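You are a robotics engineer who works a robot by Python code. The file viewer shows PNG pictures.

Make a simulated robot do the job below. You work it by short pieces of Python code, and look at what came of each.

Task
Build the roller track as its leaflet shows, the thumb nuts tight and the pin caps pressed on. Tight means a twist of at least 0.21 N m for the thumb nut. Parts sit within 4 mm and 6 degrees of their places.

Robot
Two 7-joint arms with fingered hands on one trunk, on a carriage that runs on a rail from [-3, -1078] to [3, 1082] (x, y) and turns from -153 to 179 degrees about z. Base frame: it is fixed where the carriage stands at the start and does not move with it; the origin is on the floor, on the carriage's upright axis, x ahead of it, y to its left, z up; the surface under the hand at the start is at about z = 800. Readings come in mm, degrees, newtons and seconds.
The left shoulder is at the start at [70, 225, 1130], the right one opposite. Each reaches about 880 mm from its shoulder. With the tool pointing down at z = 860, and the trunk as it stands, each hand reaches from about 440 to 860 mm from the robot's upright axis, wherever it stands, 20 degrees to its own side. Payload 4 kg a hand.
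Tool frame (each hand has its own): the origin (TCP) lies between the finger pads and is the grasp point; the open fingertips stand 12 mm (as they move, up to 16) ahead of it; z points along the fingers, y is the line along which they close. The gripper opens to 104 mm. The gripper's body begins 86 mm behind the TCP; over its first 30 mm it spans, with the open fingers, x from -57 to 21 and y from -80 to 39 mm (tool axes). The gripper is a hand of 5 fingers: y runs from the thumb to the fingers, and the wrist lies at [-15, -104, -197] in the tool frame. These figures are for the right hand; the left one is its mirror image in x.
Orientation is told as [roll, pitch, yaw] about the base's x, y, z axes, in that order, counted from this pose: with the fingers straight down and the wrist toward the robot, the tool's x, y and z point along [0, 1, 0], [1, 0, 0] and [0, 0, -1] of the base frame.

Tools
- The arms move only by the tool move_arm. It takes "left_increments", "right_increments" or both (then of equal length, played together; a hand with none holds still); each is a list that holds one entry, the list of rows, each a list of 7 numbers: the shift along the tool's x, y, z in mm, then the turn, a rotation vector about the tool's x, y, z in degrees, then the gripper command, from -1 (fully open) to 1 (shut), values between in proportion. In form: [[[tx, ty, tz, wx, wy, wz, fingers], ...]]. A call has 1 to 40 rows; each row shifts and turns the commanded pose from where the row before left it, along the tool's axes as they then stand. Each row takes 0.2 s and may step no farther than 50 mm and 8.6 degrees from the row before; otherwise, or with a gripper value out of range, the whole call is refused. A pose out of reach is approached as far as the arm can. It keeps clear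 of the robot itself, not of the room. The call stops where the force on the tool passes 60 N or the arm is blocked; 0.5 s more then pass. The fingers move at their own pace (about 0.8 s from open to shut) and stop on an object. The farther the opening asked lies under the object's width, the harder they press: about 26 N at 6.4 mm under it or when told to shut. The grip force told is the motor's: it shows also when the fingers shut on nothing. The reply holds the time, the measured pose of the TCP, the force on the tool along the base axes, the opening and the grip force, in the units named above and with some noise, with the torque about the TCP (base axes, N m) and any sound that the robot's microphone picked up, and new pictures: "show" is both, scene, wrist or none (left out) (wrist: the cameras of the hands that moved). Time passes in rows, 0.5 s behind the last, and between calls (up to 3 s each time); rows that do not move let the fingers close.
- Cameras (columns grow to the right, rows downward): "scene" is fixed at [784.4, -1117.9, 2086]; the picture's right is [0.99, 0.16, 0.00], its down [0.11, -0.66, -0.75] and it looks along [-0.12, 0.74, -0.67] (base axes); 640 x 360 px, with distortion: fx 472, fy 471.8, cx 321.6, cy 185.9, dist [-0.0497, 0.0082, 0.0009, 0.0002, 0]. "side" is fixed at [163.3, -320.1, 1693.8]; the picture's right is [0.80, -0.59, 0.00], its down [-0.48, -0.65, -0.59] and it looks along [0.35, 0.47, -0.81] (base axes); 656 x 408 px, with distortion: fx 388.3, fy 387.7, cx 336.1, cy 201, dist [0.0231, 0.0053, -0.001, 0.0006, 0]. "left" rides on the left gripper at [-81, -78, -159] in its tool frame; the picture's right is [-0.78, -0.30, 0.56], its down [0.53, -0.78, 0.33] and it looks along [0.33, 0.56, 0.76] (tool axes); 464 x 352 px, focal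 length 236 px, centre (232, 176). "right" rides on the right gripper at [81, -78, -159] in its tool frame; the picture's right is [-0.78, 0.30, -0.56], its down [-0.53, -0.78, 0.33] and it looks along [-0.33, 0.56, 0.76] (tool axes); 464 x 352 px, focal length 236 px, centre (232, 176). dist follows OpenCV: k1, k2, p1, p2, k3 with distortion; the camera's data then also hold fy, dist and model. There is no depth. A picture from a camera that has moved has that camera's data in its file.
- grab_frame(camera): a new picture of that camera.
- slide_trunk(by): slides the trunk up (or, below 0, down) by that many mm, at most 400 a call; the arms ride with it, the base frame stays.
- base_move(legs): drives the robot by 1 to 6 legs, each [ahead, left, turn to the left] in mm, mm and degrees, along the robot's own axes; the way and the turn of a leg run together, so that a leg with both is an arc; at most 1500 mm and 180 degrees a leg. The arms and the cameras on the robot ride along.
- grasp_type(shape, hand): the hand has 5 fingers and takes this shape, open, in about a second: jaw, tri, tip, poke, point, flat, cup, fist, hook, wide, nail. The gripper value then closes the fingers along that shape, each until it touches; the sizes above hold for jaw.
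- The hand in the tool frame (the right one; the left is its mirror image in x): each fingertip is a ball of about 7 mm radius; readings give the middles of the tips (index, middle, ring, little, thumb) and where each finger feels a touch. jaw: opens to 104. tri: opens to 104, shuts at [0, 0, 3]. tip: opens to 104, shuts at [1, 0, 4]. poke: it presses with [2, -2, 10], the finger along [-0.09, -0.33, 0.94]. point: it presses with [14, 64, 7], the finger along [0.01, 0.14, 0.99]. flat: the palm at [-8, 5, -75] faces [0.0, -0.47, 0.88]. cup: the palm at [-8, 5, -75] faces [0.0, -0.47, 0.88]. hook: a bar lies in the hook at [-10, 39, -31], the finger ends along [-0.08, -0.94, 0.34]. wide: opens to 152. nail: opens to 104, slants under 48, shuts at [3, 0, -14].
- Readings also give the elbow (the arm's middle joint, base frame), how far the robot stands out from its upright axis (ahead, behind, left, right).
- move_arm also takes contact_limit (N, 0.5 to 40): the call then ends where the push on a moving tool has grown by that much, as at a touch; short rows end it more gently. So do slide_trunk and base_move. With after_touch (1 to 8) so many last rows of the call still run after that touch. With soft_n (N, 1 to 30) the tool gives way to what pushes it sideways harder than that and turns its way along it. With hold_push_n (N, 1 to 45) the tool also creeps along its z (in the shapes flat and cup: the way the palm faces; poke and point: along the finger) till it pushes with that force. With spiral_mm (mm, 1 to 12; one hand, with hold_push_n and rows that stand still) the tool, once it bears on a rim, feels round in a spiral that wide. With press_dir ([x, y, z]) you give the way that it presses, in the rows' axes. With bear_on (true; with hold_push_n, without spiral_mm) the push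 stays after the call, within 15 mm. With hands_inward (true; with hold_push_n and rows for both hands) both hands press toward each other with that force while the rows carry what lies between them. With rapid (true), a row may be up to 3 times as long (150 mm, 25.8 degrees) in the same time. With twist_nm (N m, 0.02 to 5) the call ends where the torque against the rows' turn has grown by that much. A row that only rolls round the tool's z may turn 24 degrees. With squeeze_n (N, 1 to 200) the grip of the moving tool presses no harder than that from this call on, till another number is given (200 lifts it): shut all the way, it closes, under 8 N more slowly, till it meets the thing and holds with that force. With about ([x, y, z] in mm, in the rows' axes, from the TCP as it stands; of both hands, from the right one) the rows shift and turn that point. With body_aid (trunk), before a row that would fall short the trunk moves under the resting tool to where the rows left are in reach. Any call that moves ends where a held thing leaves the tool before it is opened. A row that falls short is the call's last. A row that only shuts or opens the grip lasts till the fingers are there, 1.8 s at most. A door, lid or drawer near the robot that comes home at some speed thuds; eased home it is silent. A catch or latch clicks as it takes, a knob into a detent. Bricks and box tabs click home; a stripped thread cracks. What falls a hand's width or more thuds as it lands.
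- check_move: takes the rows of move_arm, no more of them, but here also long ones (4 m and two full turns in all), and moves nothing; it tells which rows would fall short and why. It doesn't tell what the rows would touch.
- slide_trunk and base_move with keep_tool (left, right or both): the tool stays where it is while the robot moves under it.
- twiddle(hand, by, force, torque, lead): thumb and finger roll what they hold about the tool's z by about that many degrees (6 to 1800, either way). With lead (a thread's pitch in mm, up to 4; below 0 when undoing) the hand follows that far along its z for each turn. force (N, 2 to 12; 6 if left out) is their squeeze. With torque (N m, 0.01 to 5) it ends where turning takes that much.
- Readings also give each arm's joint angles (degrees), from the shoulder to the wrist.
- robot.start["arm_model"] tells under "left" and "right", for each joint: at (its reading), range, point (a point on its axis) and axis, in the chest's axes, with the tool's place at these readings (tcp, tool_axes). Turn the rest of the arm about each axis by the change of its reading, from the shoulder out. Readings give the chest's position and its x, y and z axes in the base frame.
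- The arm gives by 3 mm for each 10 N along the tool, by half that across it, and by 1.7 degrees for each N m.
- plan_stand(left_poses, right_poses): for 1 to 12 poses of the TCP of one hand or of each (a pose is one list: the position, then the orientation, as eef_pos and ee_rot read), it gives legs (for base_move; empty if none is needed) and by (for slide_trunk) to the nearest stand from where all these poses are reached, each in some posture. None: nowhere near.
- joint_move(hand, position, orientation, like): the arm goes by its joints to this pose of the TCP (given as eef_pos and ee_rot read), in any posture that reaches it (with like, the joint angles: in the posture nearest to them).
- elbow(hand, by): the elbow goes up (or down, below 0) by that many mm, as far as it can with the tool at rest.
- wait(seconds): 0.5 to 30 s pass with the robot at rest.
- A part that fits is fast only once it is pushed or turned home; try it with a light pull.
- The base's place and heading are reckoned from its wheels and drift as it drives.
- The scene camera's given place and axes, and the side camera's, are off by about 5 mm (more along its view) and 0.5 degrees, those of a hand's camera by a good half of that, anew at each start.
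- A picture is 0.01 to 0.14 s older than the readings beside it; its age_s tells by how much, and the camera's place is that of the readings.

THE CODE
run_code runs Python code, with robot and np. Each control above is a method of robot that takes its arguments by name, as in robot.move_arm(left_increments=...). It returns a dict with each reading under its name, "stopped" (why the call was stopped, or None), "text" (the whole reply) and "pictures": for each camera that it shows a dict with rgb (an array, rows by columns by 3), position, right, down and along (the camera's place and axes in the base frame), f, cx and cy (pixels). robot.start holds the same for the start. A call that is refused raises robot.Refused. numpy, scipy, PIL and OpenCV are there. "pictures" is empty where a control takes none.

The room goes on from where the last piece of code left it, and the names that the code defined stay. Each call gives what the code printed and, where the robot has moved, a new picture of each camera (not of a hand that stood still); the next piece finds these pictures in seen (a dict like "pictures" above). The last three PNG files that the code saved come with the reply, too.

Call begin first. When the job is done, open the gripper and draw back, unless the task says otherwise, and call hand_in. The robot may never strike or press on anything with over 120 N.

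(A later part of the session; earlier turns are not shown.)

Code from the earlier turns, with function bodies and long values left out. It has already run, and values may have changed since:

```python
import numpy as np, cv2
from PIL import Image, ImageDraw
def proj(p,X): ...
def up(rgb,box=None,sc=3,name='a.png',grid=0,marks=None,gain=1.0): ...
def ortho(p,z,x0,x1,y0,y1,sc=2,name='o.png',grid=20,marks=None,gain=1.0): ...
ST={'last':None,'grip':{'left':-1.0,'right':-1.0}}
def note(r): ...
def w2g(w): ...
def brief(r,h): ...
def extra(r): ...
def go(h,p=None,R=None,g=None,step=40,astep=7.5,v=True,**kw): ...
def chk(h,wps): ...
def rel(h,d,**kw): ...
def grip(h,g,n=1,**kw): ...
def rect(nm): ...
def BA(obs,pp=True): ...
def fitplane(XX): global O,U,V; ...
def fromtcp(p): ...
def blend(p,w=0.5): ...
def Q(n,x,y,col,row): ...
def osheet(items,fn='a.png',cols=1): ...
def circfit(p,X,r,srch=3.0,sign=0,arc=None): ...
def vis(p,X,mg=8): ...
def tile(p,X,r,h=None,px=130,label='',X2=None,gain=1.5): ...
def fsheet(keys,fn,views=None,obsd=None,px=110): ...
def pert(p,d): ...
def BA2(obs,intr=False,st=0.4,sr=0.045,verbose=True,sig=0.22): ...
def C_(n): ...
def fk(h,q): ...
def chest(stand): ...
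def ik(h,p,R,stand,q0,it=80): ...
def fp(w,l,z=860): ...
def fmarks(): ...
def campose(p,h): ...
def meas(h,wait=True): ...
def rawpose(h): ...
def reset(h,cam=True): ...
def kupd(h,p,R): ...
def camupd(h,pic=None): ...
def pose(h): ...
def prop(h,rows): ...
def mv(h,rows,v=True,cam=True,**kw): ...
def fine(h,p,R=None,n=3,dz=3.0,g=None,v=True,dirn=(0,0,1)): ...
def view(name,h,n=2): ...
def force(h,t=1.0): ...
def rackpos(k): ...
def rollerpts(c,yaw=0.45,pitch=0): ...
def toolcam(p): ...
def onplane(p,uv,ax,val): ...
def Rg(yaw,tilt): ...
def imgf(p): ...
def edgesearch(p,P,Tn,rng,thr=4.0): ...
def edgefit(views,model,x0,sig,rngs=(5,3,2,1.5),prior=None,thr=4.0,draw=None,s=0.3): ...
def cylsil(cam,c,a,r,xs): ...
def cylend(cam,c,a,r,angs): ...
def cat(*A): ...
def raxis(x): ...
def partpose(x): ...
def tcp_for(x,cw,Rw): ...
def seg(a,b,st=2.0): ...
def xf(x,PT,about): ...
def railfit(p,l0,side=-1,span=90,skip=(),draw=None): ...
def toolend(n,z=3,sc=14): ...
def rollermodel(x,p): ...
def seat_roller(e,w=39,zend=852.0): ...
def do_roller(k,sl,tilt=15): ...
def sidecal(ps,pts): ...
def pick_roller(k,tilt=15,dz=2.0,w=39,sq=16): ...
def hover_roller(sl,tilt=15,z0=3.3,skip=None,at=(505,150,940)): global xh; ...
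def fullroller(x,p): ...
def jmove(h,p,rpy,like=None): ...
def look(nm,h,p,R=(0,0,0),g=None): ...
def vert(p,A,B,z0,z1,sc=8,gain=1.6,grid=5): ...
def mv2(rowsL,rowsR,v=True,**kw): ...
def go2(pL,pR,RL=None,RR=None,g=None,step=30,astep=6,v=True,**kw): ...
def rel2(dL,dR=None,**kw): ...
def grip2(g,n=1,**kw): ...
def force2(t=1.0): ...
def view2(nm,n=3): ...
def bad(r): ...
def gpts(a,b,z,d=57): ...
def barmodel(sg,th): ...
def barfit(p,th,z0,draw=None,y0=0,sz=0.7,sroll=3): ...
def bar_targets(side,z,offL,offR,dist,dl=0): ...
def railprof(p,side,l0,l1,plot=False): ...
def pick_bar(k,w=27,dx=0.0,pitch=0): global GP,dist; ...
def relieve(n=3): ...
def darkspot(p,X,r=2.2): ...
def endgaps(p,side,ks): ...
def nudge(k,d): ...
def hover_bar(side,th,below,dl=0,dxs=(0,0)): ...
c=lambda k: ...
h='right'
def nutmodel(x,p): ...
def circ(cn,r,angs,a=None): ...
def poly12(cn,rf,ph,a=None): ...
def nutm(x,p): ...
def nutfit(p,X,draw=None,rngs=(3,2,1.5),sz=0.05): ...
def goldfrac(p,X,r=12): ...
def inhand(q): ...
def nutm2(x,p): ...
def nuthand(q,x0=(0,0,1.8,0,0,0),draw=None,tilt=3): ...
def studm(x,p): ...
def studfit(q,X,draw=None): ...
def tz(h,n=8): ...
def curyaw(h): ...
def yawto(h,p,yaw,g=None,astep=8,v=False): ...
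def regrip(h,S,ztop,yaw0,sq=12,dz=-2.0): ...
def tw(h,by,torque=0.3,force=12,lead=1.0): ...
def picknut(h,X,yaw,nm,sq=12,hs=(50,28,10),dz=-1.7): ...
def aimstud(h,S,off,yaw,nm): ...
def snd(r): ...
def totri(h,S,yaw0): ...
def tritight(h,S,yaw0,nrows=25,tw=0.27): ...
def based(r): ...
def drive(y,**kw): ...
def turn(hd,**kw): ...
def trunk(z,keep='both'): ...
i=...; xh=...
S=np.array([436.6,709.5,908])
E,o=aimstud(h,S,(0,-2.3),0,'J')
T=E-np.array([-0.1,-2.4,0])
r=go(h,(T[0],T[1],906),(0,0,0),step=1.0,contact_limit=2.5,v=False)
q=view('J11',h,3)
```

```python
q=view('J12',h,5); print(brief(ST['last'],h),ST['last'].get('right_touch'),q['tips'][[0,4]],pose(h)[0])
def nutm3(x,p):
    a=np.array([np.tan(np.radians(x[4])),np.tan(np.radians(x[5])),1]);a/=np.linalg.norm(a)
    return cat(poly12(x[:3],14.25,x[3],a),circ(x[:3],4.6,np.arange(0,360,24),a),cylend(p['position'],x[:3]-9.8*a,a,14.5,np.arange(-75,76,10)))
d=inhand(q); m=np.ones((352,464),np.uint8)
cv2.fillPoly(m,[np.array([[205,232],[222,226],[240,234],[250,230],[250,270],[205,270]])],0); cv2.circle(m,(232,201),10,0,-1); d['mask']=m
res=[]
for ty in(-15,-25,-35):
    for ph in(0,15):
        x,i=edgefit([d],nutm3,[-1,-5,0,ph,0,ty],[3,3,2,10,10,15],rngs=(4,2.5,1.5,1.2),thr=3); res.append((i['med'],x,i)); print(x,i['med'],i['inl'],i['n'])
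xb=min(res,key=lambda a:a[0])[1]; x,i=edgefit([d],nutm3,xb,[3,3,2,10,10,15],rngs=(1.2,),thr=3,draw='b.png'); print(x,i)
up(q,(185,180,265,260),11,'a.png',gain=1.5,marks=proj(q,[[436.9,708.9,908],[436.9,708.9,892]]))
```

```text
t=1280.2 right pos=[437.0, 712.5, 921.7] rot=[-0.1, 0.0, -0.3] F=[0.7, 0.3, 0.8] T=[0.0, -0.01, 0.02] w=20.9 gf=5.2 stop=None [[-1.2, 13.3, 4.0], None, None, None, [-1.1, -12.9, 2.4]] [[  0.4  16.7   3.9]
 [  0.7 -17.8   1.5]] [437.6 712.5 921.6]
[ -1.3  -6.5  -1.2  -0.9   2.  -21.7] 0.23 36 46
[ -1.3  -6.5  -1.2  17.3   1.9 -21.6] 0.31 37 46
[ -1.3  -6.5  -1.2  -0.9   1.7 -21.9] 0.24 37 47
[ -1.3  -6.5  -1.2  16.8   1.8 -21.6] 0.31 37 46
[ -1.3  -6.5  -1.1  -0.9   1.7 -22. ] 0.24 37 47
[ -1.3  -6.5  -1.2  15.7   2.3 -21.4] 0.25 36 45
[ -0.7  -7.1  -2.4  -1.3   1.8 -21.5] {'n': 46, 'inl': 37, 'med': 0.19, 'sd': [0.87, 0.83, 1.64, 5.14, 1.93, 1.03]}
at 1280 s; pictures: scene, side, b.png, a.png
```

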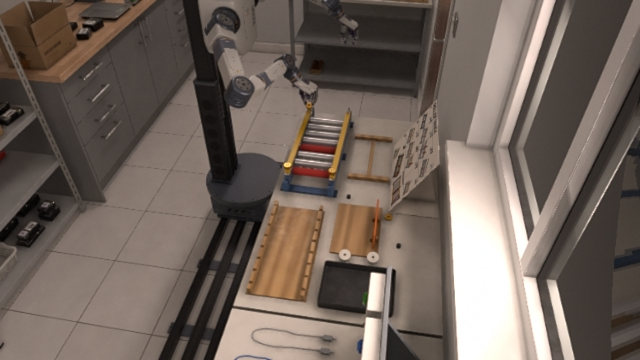

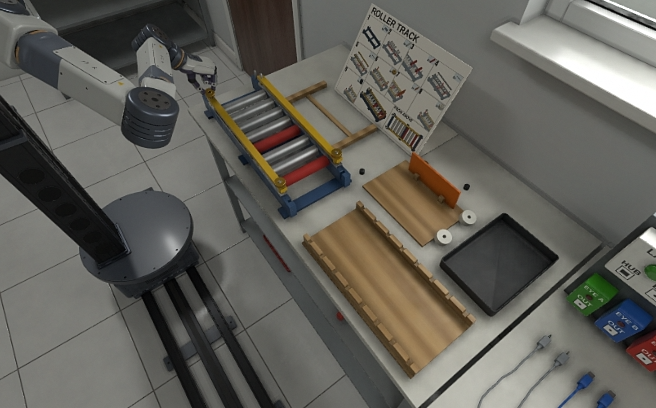

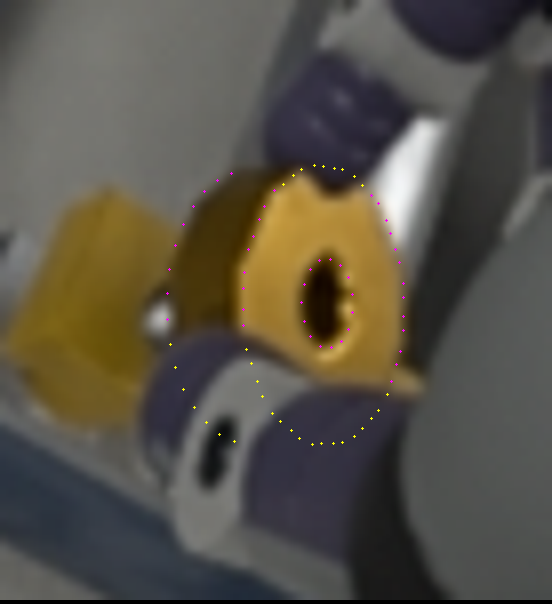

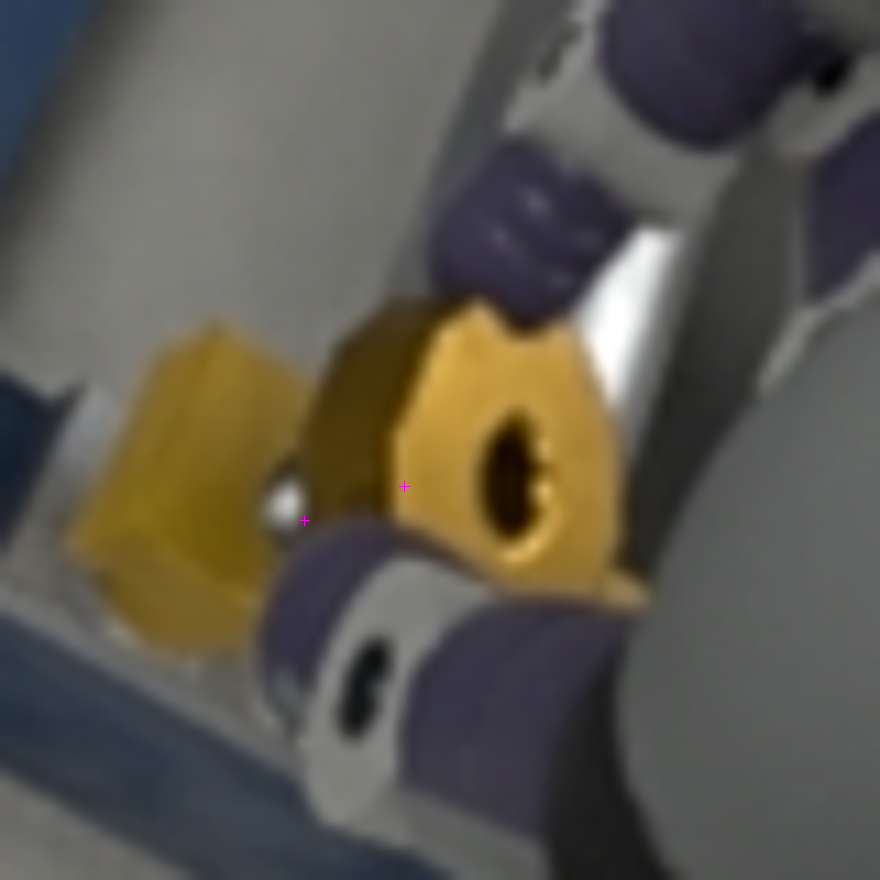

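```python
def tiltfit(q,x0,draw=None):
    d=inhand(q); m=np.ones((352,464),np.uint8)
    cv2.fillPoly(m,[np.array([[205,232],[222,226],[240,234],[250,230],[250,270],[205,270]])],0); cv2.circle(m,(232,201),10,0,-1); d['mask']=m
    res=[]
    for dy,dt in((0,0),(1,6),(2,12)):
        x,i=edgefit([d],nutm3,np.array(x0)+[0,dy,0,0,0,dt],[1,3,2,10,10,15],rngs=(3,2,1.2),thr=3); res.append((i['med'],x,i))
    b=min(res,key=lambda a:a[0]); return b[1],b[2]
xc=np.array([-0.3,-7.4,-3,-1,1.8,-21.5]); ims=[]
for k in range(3):
    r=mv(h,[[0.45,0,0,0,0,0,1]]*2,v=False); F=force(h,1.0)
    q=view('J13',h,3); xc,i=tiltfit(q,xc); print(k,pose(h)[0],F,xc,i['med'],ST['last']['right_width'],ST['last'].get('right_touch'))
    ims.append(up(q,(185,180,265,260),7,None,gain=1.5))
    if np.linalg.norm(F)>4 or xc[5]>-7 or xc[5]<-27: break
osheet(ims,'a.png',cols=3)
```

```text
0 [437.2 713.3 921.3] [0.1 0.5 0.9] [  0.1  -8.3  -3.6   1.3   1.  -20.3] 0.25 18.8 [[-1.0, 13.1, 3.7], None, None, None, [-2.1, -12.1, 4.0]]
1 [436.9 714.5 921.4] [ 0.   0.1 -0.4] [  0.5  -9.   -4.    0.9   1.3 -18.4] 0.16 19.3 [[-1.1, 11.4, 3.3], None, None, None, [-1.8, -11.3, 3.8]]
2 [437.  715.3 921.2] [-0.8  0.1 -0.4] [  0.6 -10.1  -4.8   0.3   3.  -16.2] 0.12 19.7 [[-0.3, 12.1, 4.1], None, None, None, [-0.5, -11.2, 3.3]]
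at 1287 s; pictures: scene, right, side, a.png
```

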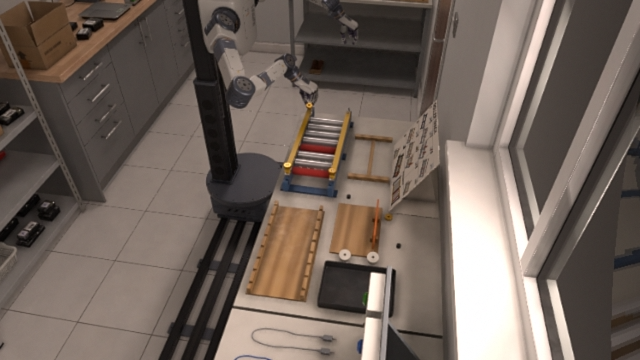

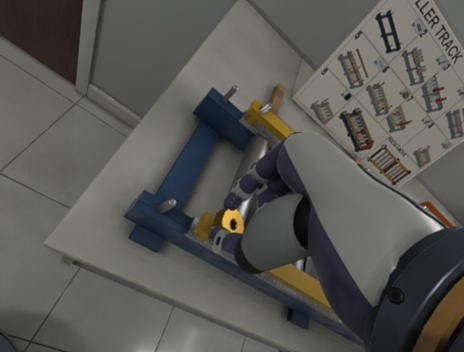

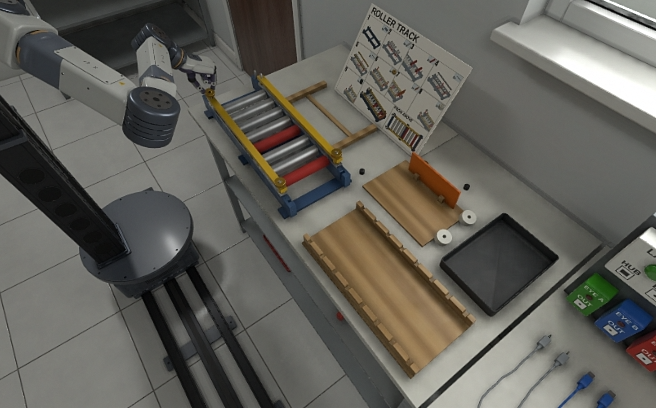

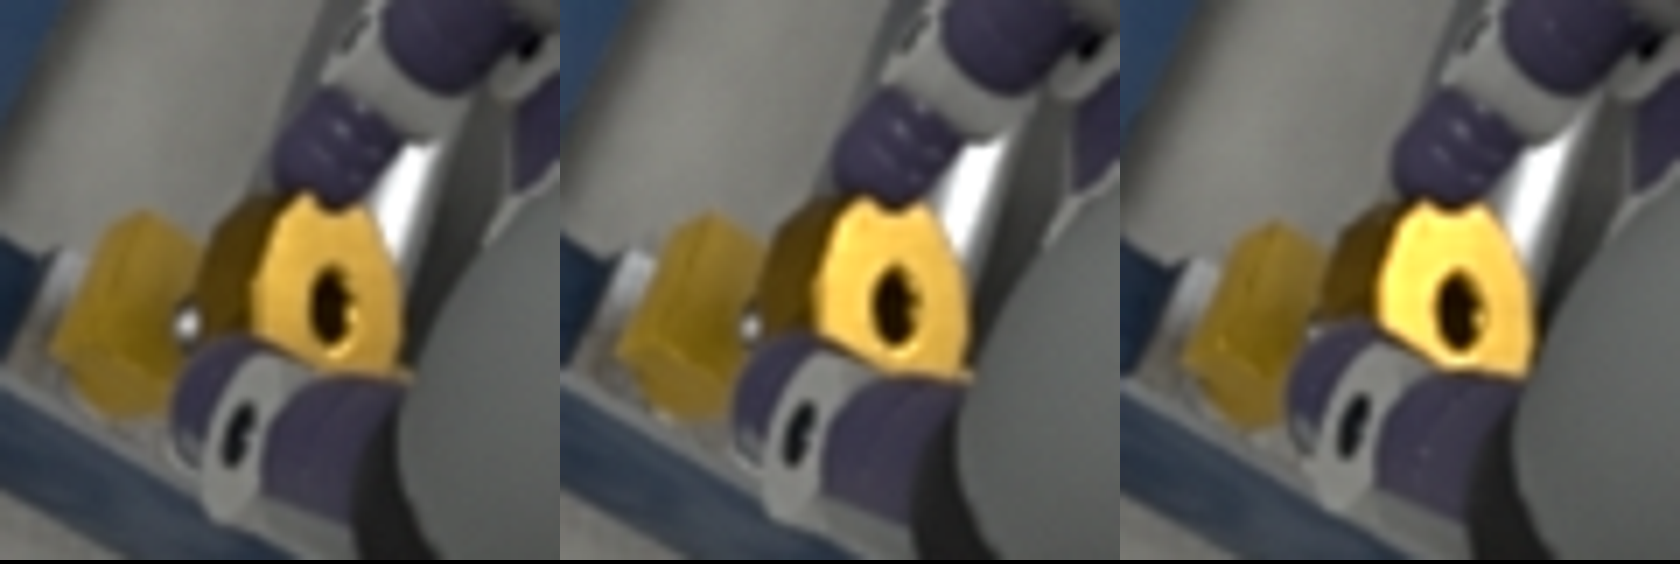

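```python
ims=[]
for k in range(6):
    r=mv(h,[[0.2,0,0.5,0,0,0,1]]*2,v=False); F=force(h,0.5)
    q=view('J14',h,3); xc,i=tiltfit(q,xc); print(k,pose(h)[0],F,xc,i['med'],ST['last']['right_width'],ST['last'].get('right_touch'),snd(r))
    ims.append(up(q,(185,180,265,260),7,None,gain=1.3))
    if np.linalg.norm(F)>4 or xc[5]>-5 or xc[5]<-25 or ST['last']['right_width']<10: break
osheet(ims,'a.png',cols=3)
```

```text
0 [437.  715.7 920.3] [-0.2  0.7  0.7] [  0.9 -10.6  -5.1   0.3   2.  -15.7] 0.11 18.8 [[-1.2, 12.1, 4.3], None, None, None, [-2.0, -12.1, 3.4]] []
1 [437.1 716.2 919.6] [-0.5  0.8  1.9] [  1.4 -11.1  -5.    0.4   1.2 -14.2] 0.1 18.8 [[-1.7, 11.9, 4.2], None, None, None, [-1.8, -10.7, 3.0]] []
2 [437.  716.6 918.9] [-0.1  1.1  1.7] [  1.6 -11.3  -5.2   0.    1.5 -13. ] 0.08 18.8 [[-1.1, 12.5, 3.2], None, None, None, [-2.2, -10.8, 2.9]] []
3 [437.  717.  918.2] [-0.2  0.4  1.2] [  1.7 -11.5  -5.2   0.6   2.2 -10.6] 0.12 19.1 [[-1.4, 12.1, 3.6], None, None, None, [-0.8, -10.0, 3.3]] []
4 [436.9 717.4 917.1] [-1.   1.7  0.6] [  1.7 -11.8  -5.3  -1.3   1.9  -5.3] 0.11 17.5 [[-0.1, 12.5, 3.6], None, None, None, [-0.2, -11.1, 2.7]] []
5 [436.9 717.8 916.1] [-0.8  2.5  1. ] [  1.5 -12.1  -5.4  -2.9   1.1  -4.8] 0.11 17.1 [[-0.4, 11.2, 3.9], None, None, None, [-0.9, -11.2, 3.1]] []
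at 1296 s; pictures: scene, right, side, a.png
```

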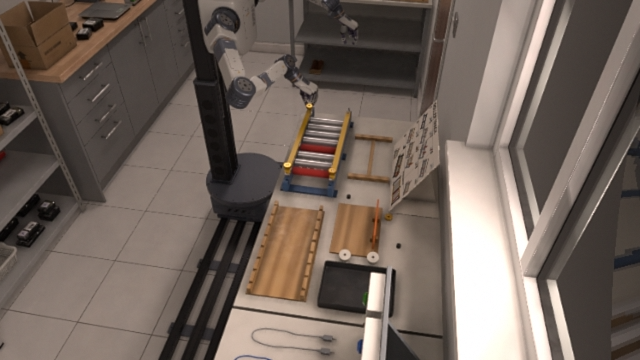

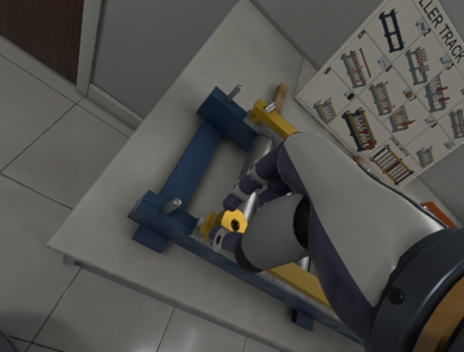

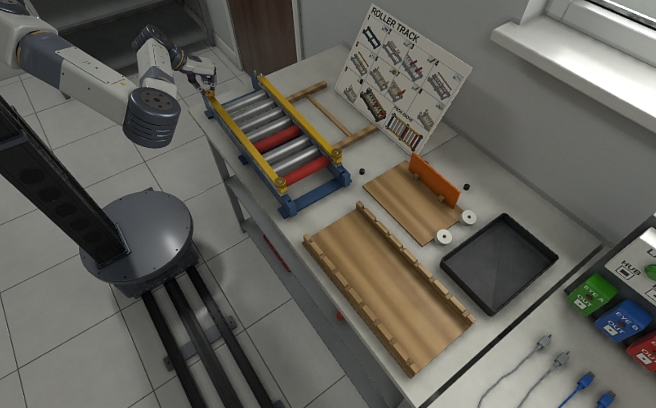

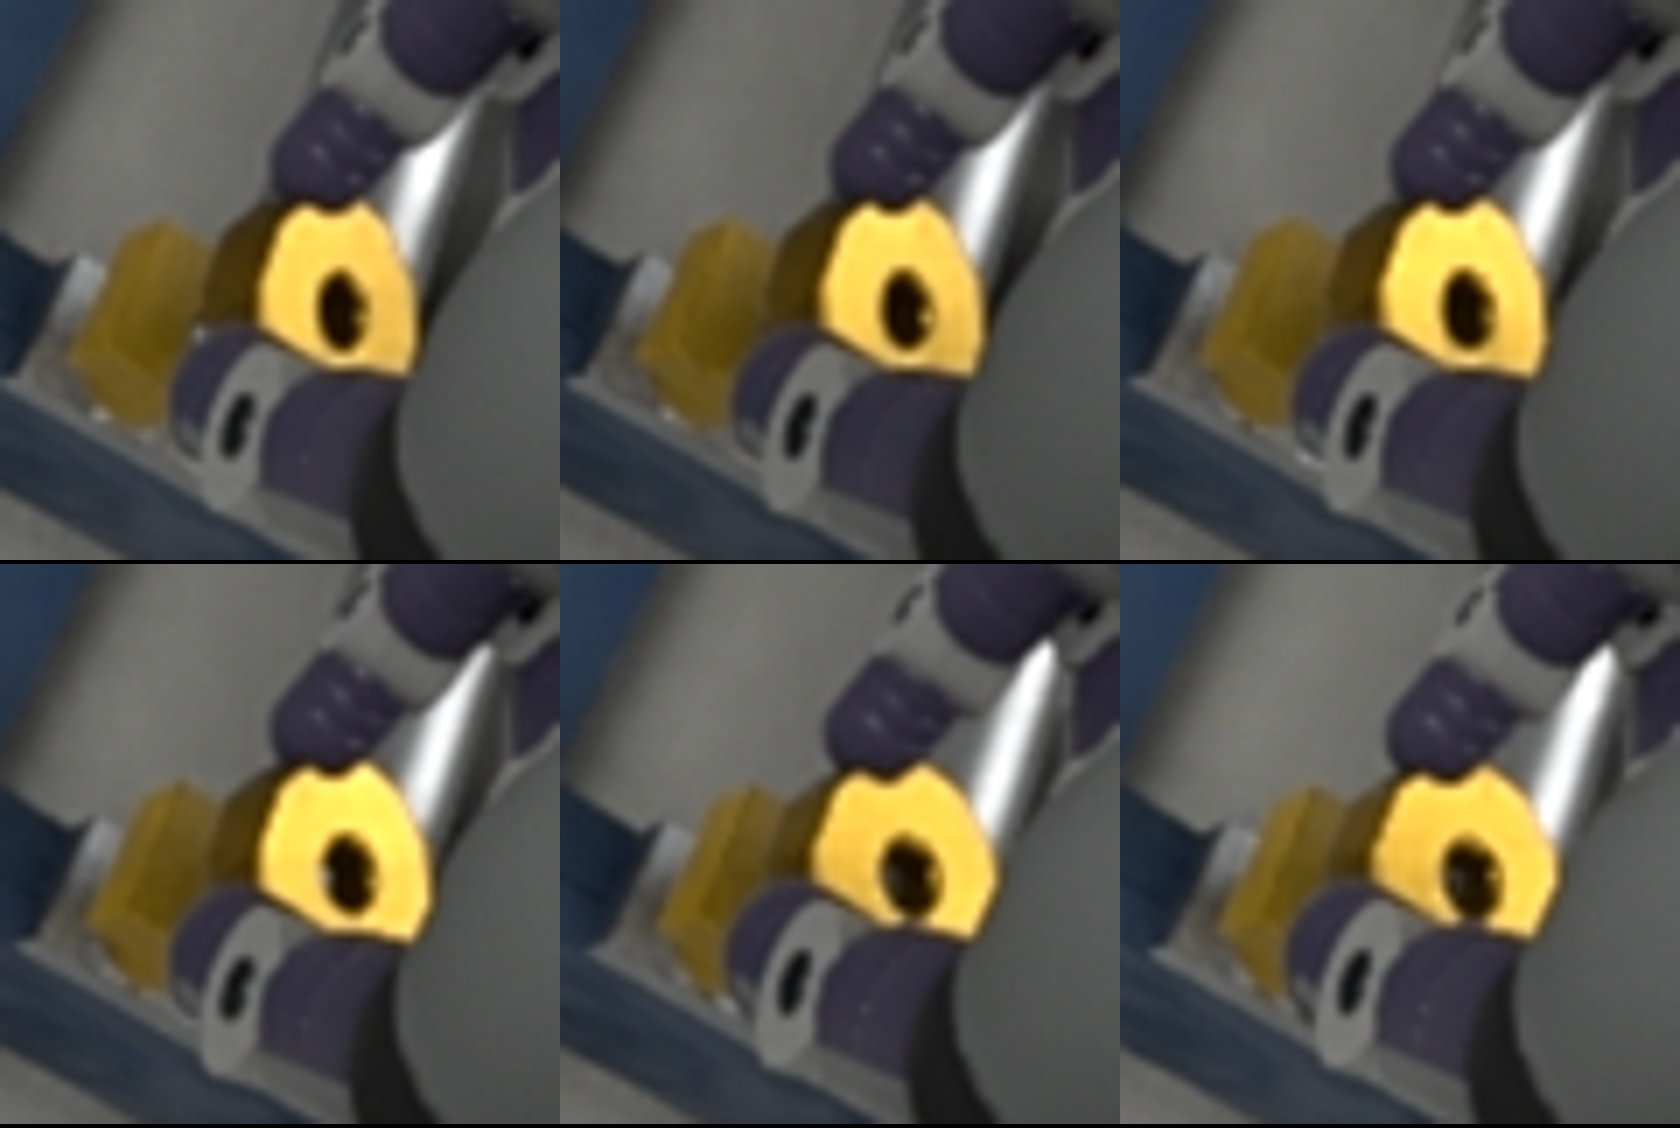

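```python
r=grip(h,w2g(46),3); print(snd(r))
r=go(h,(436.9,709.0,917),(0,0,0),step=4,contact_limit=3,v=False)
qa=view('J15',h,4)
r=go(h,(436.9,709.0,917),(0,0,-40),v=False); qb=view('J16',h,4)
r=go(h,(436.9,709.0,917),(0,0,35),v=False); qc=view('J17',h,4)
print(edgefit([qa,qb,qc],nutm2,[436.9,709,912,0,0,0],[2,2,2,10,6,6],rngs=(3,2,1.5,1.2),thr=3,draw='b.png'))
```

```text
t=1298.0 right pos=[437.7, 716.5, 916.4] rot=[-0.1, 0.0, -0.3] F=[1.1, 0.5, -0.4] T=[0.03, 0.03, -0.02] w=47.4 gf=0.1 stop=None est [437.1 717.6 916. ] left_mean force: [-0.12, -0.15, -0.1] | right_mean force: [-0.38, 1.06, 0.34]
[]
(array([436.9, 709. , 912.3,  -1. ,  -1. ,   2.6]), {'n': 185, 'inl': 144, 'med': 0.37, 'sd': [0.14, 0.17, 0.29, 2.1, 0.94, 1.08]})
at 1305 s; pictures: scene, right, side, b.png
```

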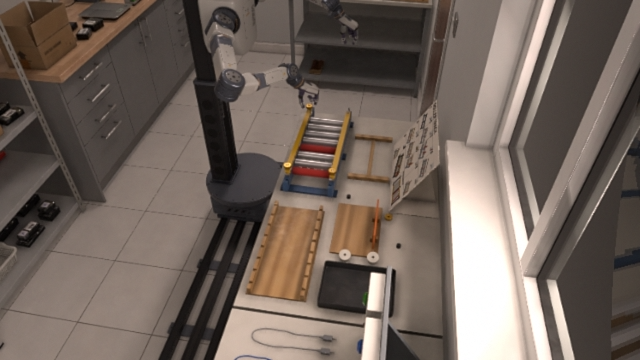

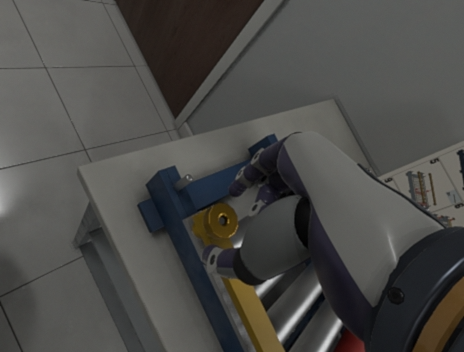

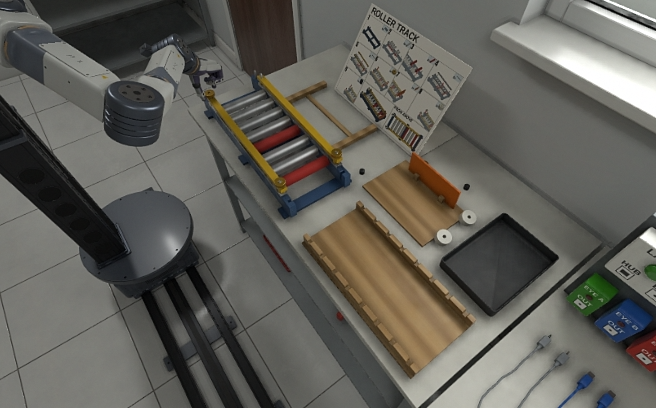

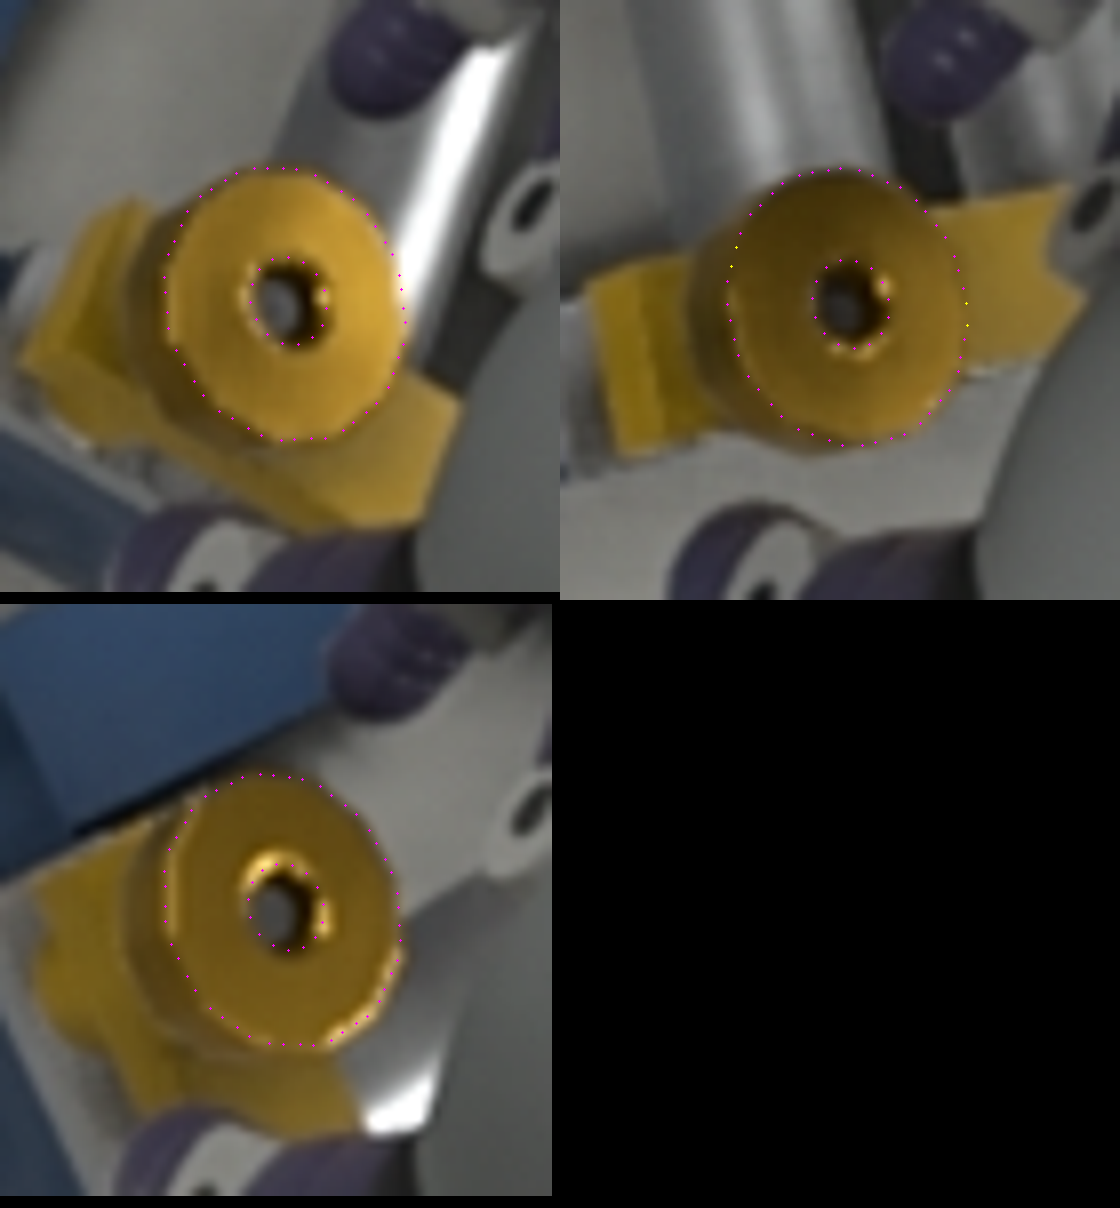

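```python
S=np.array([436.9,709.0,908])
r=go(h,(S[0],S[1],910),(0,0,29),step=3,contact_limit=3,v=False)
r=grip(h,w2g(34),1,v=False); r=grip(h,1,1,squeeze_n=12)
r=mv(h,[[0,0,0,0,0,0,1]]*3+[[0,0,0,0,0,6,1]]*10,hold_push_n=2.5,twist_nm=0.12); print(tz(h,3))
r=grip(h,w2g(40),2,v=False)
r=yawto(h,(S[0],S[1],909.5),0)
r=grip(h,w2g(33),1,v=False)
ims=[]
for k in range(4):
    r=tw(h,480,torque=0.1,force=8,lead=1.0)
    q2=view('J18',h,3); ims.append(up(q2,(190,180,270,260),6,None,gain=1.4))
    if r['stopped'] or snd(r): break
osheet(ims,'a.png',cols=4)
```

```text
t=1307.9 right pos=[437.5, 708.8, 910.4] rot=[0.1, 0.1, 28.7] F=[1.1, 0.9, 0.6] T=[-0.04, 0.01, -0.01] w=22.1 gf=11.9 stop=None est [436.9 708.9 910. ] left_mean force: [-0.04, 0.1, -0.03] | right_mean force: [0.32, 0.06, 0.02] | right_touch: [[1.0, 15.0, 3.6], -, -, -, [0.2, -14.0, 2.8]]
t=1311.0 right pos=[437.3, 708.2, 910.3] rot=[0.3, 0.0, -31.2] F=[0.3, -0.8, 2.3] T=[-0.01, 0.0, 0.0] w=22.0 gf=12.4 stop=None est [437.4 707.7 910.1] right_touch: [[1.0, 13.7, 3.4], -, -, -, [-0.1, -13.6, 2.2]]
([-0.007, -0.02, 0.017], [0.4, -0.3, 2.9])
twiddle t=1342.9 right pos=[435.0, 708.4, 907.9] rot=[0.1, 0.2, 0.0] F=[-0.4, -0.2, 0.5] T=[-0.02, -0.01, -0.03] w=28.1 gf=0.1 stop=None | lmf: [0.03, -0.02, -0.04] | right_mean force: [0.63, -0.15, 0.08] | fingers rolled: 481.0 | strokes: 12
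twiddle t=1369.7 right pos=[435.8, 709.6, 905.9] rot=[0.1, 0.1, 0.0] F=[0.3, 0.4, -0.6] T=[0.04, 0.01, -0.03] w=28.2 gf=0.0 stop=None | lmf: [0.15, 0.08, -0.05] | right_mean force: [0.79, -0.35, 0.46] | fingers rolled: 480.0 | strokes: 12
twiddle t=1394.9 right pos=[435.8, 710.5, 904.8] rot=[0.1, 0.1, 0.0] F=[0.6, -0.3, 0.2] T=[-0.01, 0.0, -0.03] w=28.9 gf=0.0 stop=the twist at the wrist rose to the torque asked for | lmf: [0.05, -0.09, 0.04] | right_mean force: [-0.06, -0.46, 0.11] | fingers rolled: 458.0 | strokes: 11 | stopped: the twist at the wrist rose to the torque asked for
at 1395 s; pictures: scene, right, side, a.png
```

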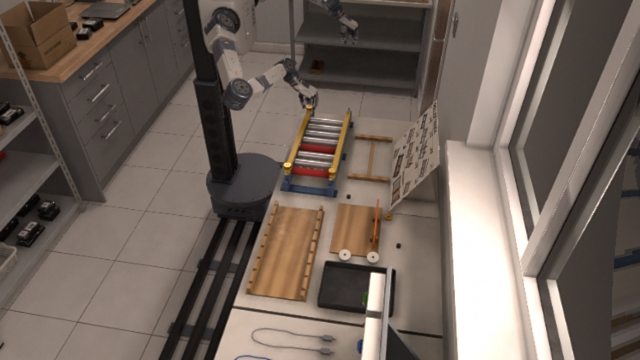

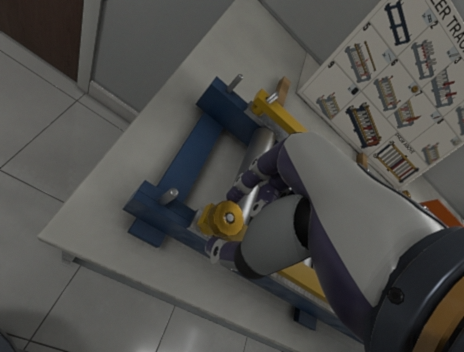

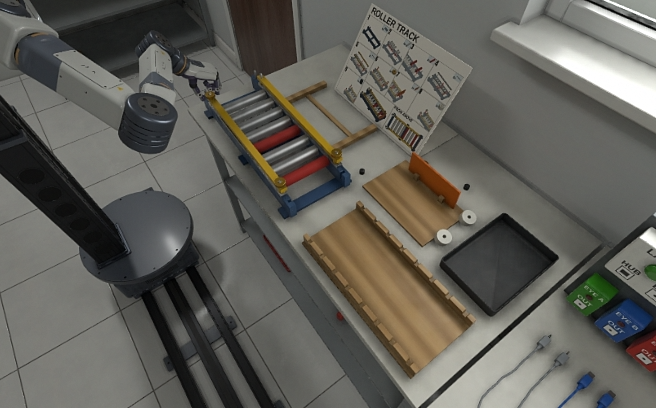

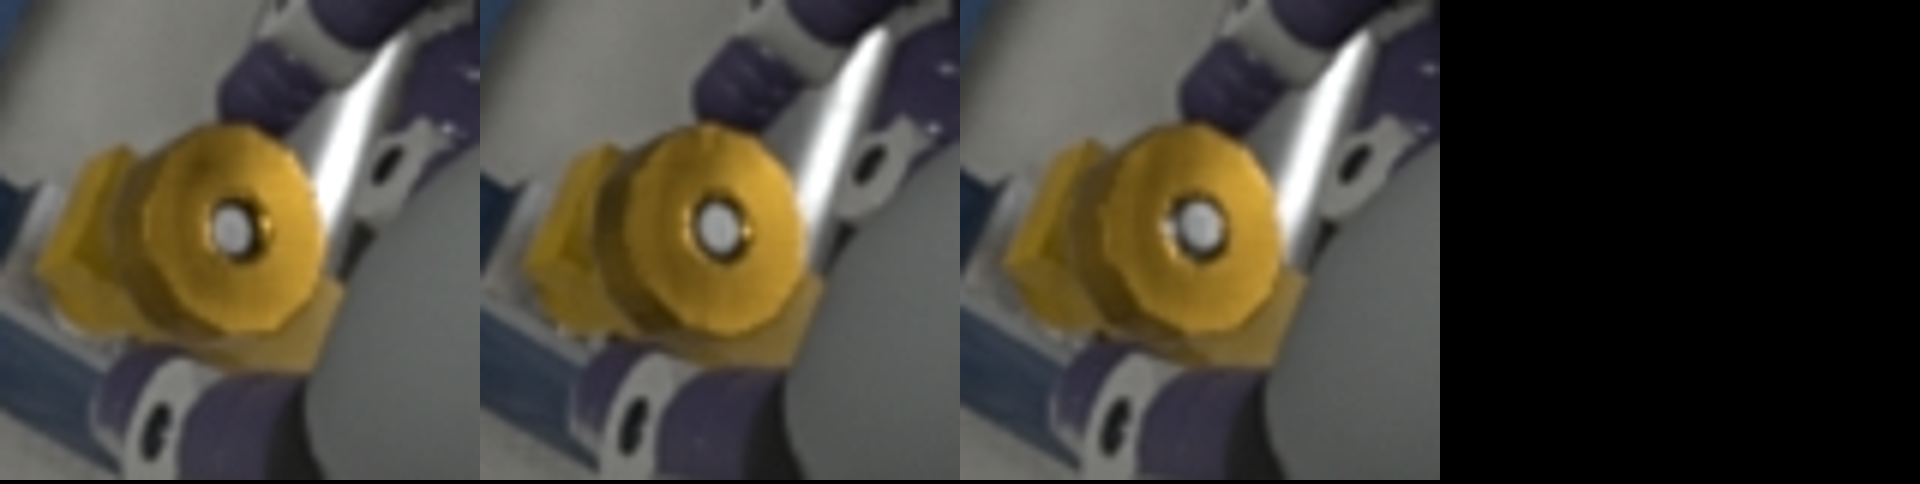

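```python
y=totri(h,S,15); ims=[]
if y is not None:
    for k in range(3):
        t,qa,qb=tritight(h,S,15); ims+=[qa,qb] if k==0 else [qb]
        if t>=0.28: break
    osheet([ortho(q,907.6,S[0]-22,S[0]+22,S[1]-22,S[1]+22,10,None,10,gain=1.4) for q in ims],'a.png',cols=4)
```

```text
nut from above [436.6 709.1 907.6   2.5  14.5] 0.2 53
before [437.4 709.3 907.6   3.7  14.3] 0.22 43
gripped ([-0.002, 0.02, -0.09], [-2.4, 1.3, -0.1]) [[6.5, 13.4, 4.1], [-7.4, 12.7, 4.3], None, None, [-1.1, -13.8, 4.0]]
turned 48.8 torque ([0.02, -0.001, 0.31], [4.3, 6.8, -0.1]) False [] [437.8 711.8 906.1] [[6.1, 11.4, 1.9], [-8.8, 13.3, 4.1], None, None, [1.3, -12.7, 3.4]]
after [436.7 709.1 907.6   4.6  14.3] 0.19 49
at 1426 s; pictures: scene, right, side, a.png
```

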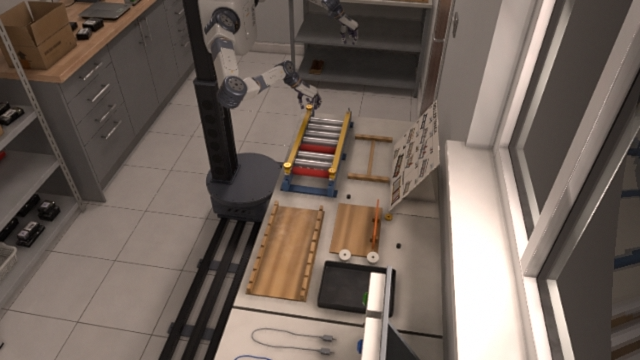

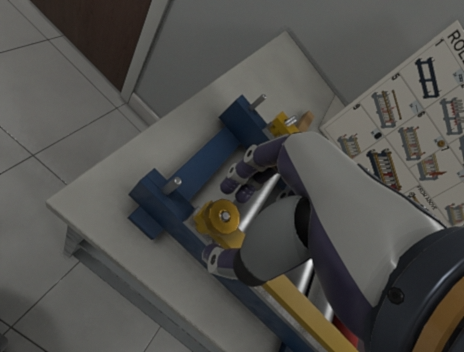

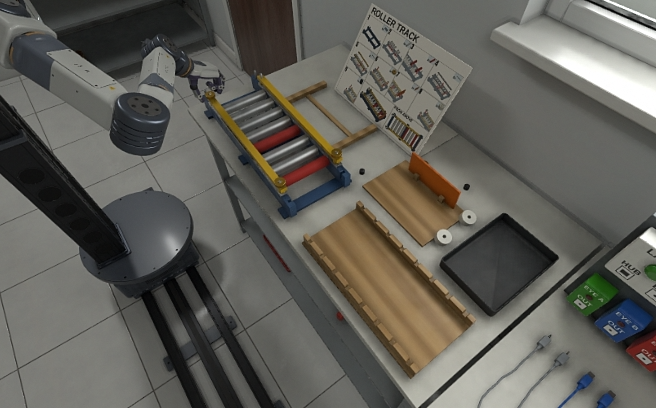

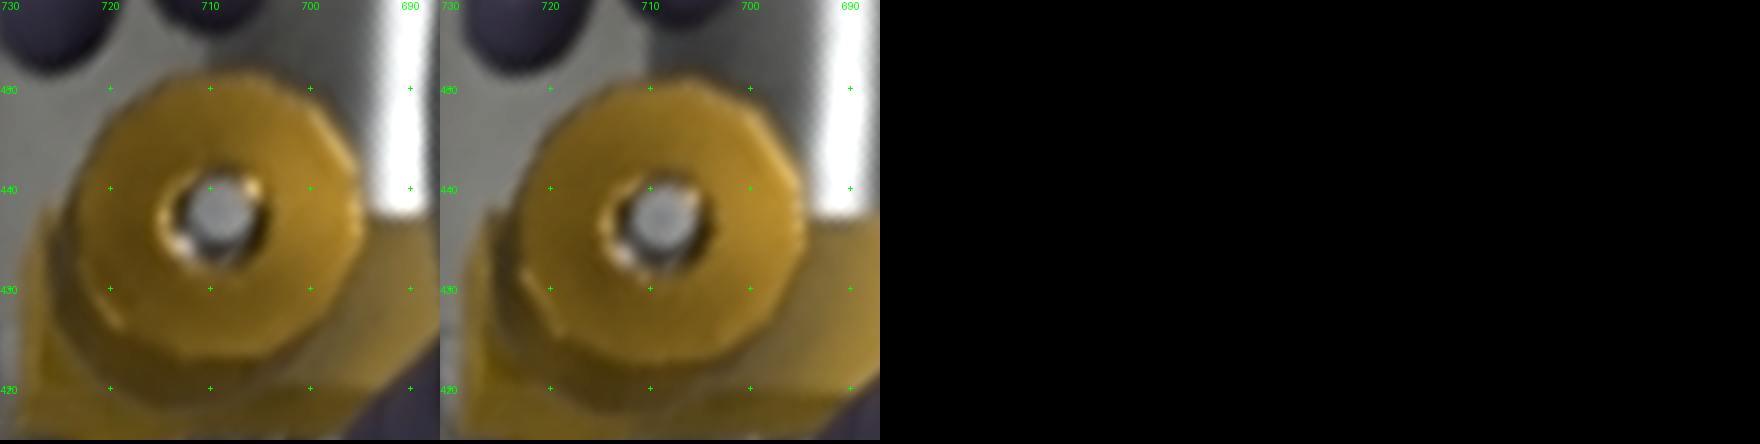

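```python
t,qa,qb=tritight(h,S,15,nrows=14,tw=0.25)
osheet([ortho(q,907.6,S[0]-22,S[0]+22,S[1]-22,S[1]+22,10,None,10,gain=1.4) for q in (qa,qb)],'a.png',cols=4)
```

```text
before [437.1 708.8 907.6   4.7  14.3] 0.17 45
gripped ([0.002, 0.012, -0.015], [-1.0, 0.7, 0.0]) [[6.6, 12.8, 4.3], [-8.2, 13.4, 2.5], None, None, [-0.8, -12.7, 2.9]]
turned 17.8 torque ([-0.006, -0.015, 0.3], [-0.0, 0.3, 0.1]) True [] [435.9 709.9 906.4] [[8.8, 12.9, 3.7], [-5.9, 14.2, 3.7], None, None, [2.9, -13.5, 3.4]]
after [436.4 709.4 907.6   4.5  14.3] 0.18 45
at 1444 s; pictures: scene, side, a.png
```

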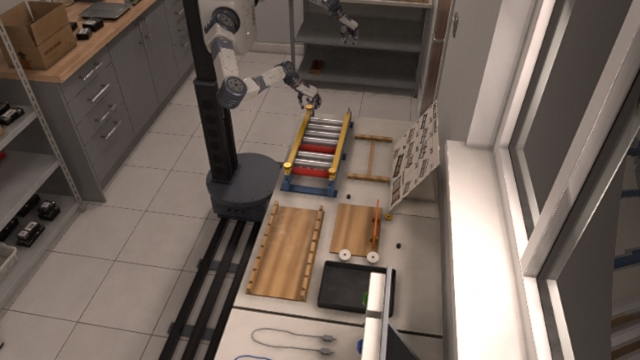

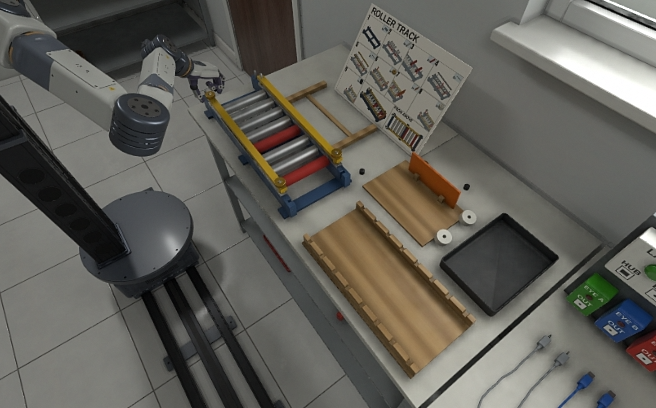

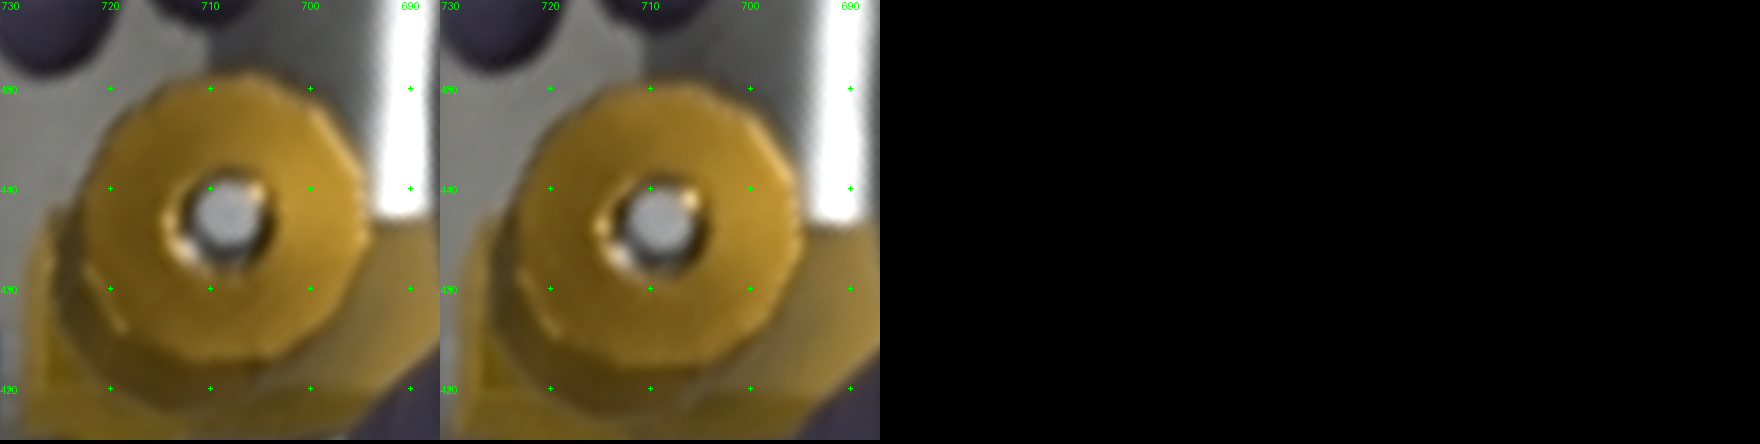

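```python
r=rel(h,(0,0,50),step=15,v=False)
r=note(robot.grasp_type(shape='tip',hand=h)); reset(h); ST['grip'][h]=-1
r=grip(h,w2g(44),2,v=False,squeeze_n=12)
PIN={'N':np.array([436.5,755.6,893.]),'F':np.array([616.5,752.6,893.])}
K=[]
for nm,p,yw in [('P1',(470,700,940),0),('P2',(470,720,945),35),('P3',(490,790,930),-30),('P4',(570,700,940),0),('P5',(630,690,940),0),('P6',(640,730,945),45),('P7',(620,790,930),-50)]:
    r=go(h,p,(0,0,yw),step=20,astep=6,v=False)
    if bad(r): print(nm,r['stopped'],extra(r)); break
    view(nm,h,3); K.append(nm)
ims=[]
for key,X in PIN.items():
    for k in K:
        p=C_(k); uv=proj(p,X-[0,0,15]); d=(X-p['position'])@p['along']
        if d>0 and 15<uv[0]<450 and 15<uv[1]<337:
            hw=30*236/d; im=up(p,(uv[0]-hw,uv[1]-hw,uv[0]+hw,uv[1]+hw),150/hw,None,gain=1.6,marks=proj(p,[X,X*[1,1,0]+[0,0,860]])); ImageDraw.Draw(im).text((2,2),f'{key} {k}',fill=(255,255,0)); ims.append(im.resize((300,300)))
osheet(ims,'a.png',cols=5)
```

```text
at 1466 s; pictures: scene, right, side, a.png
```

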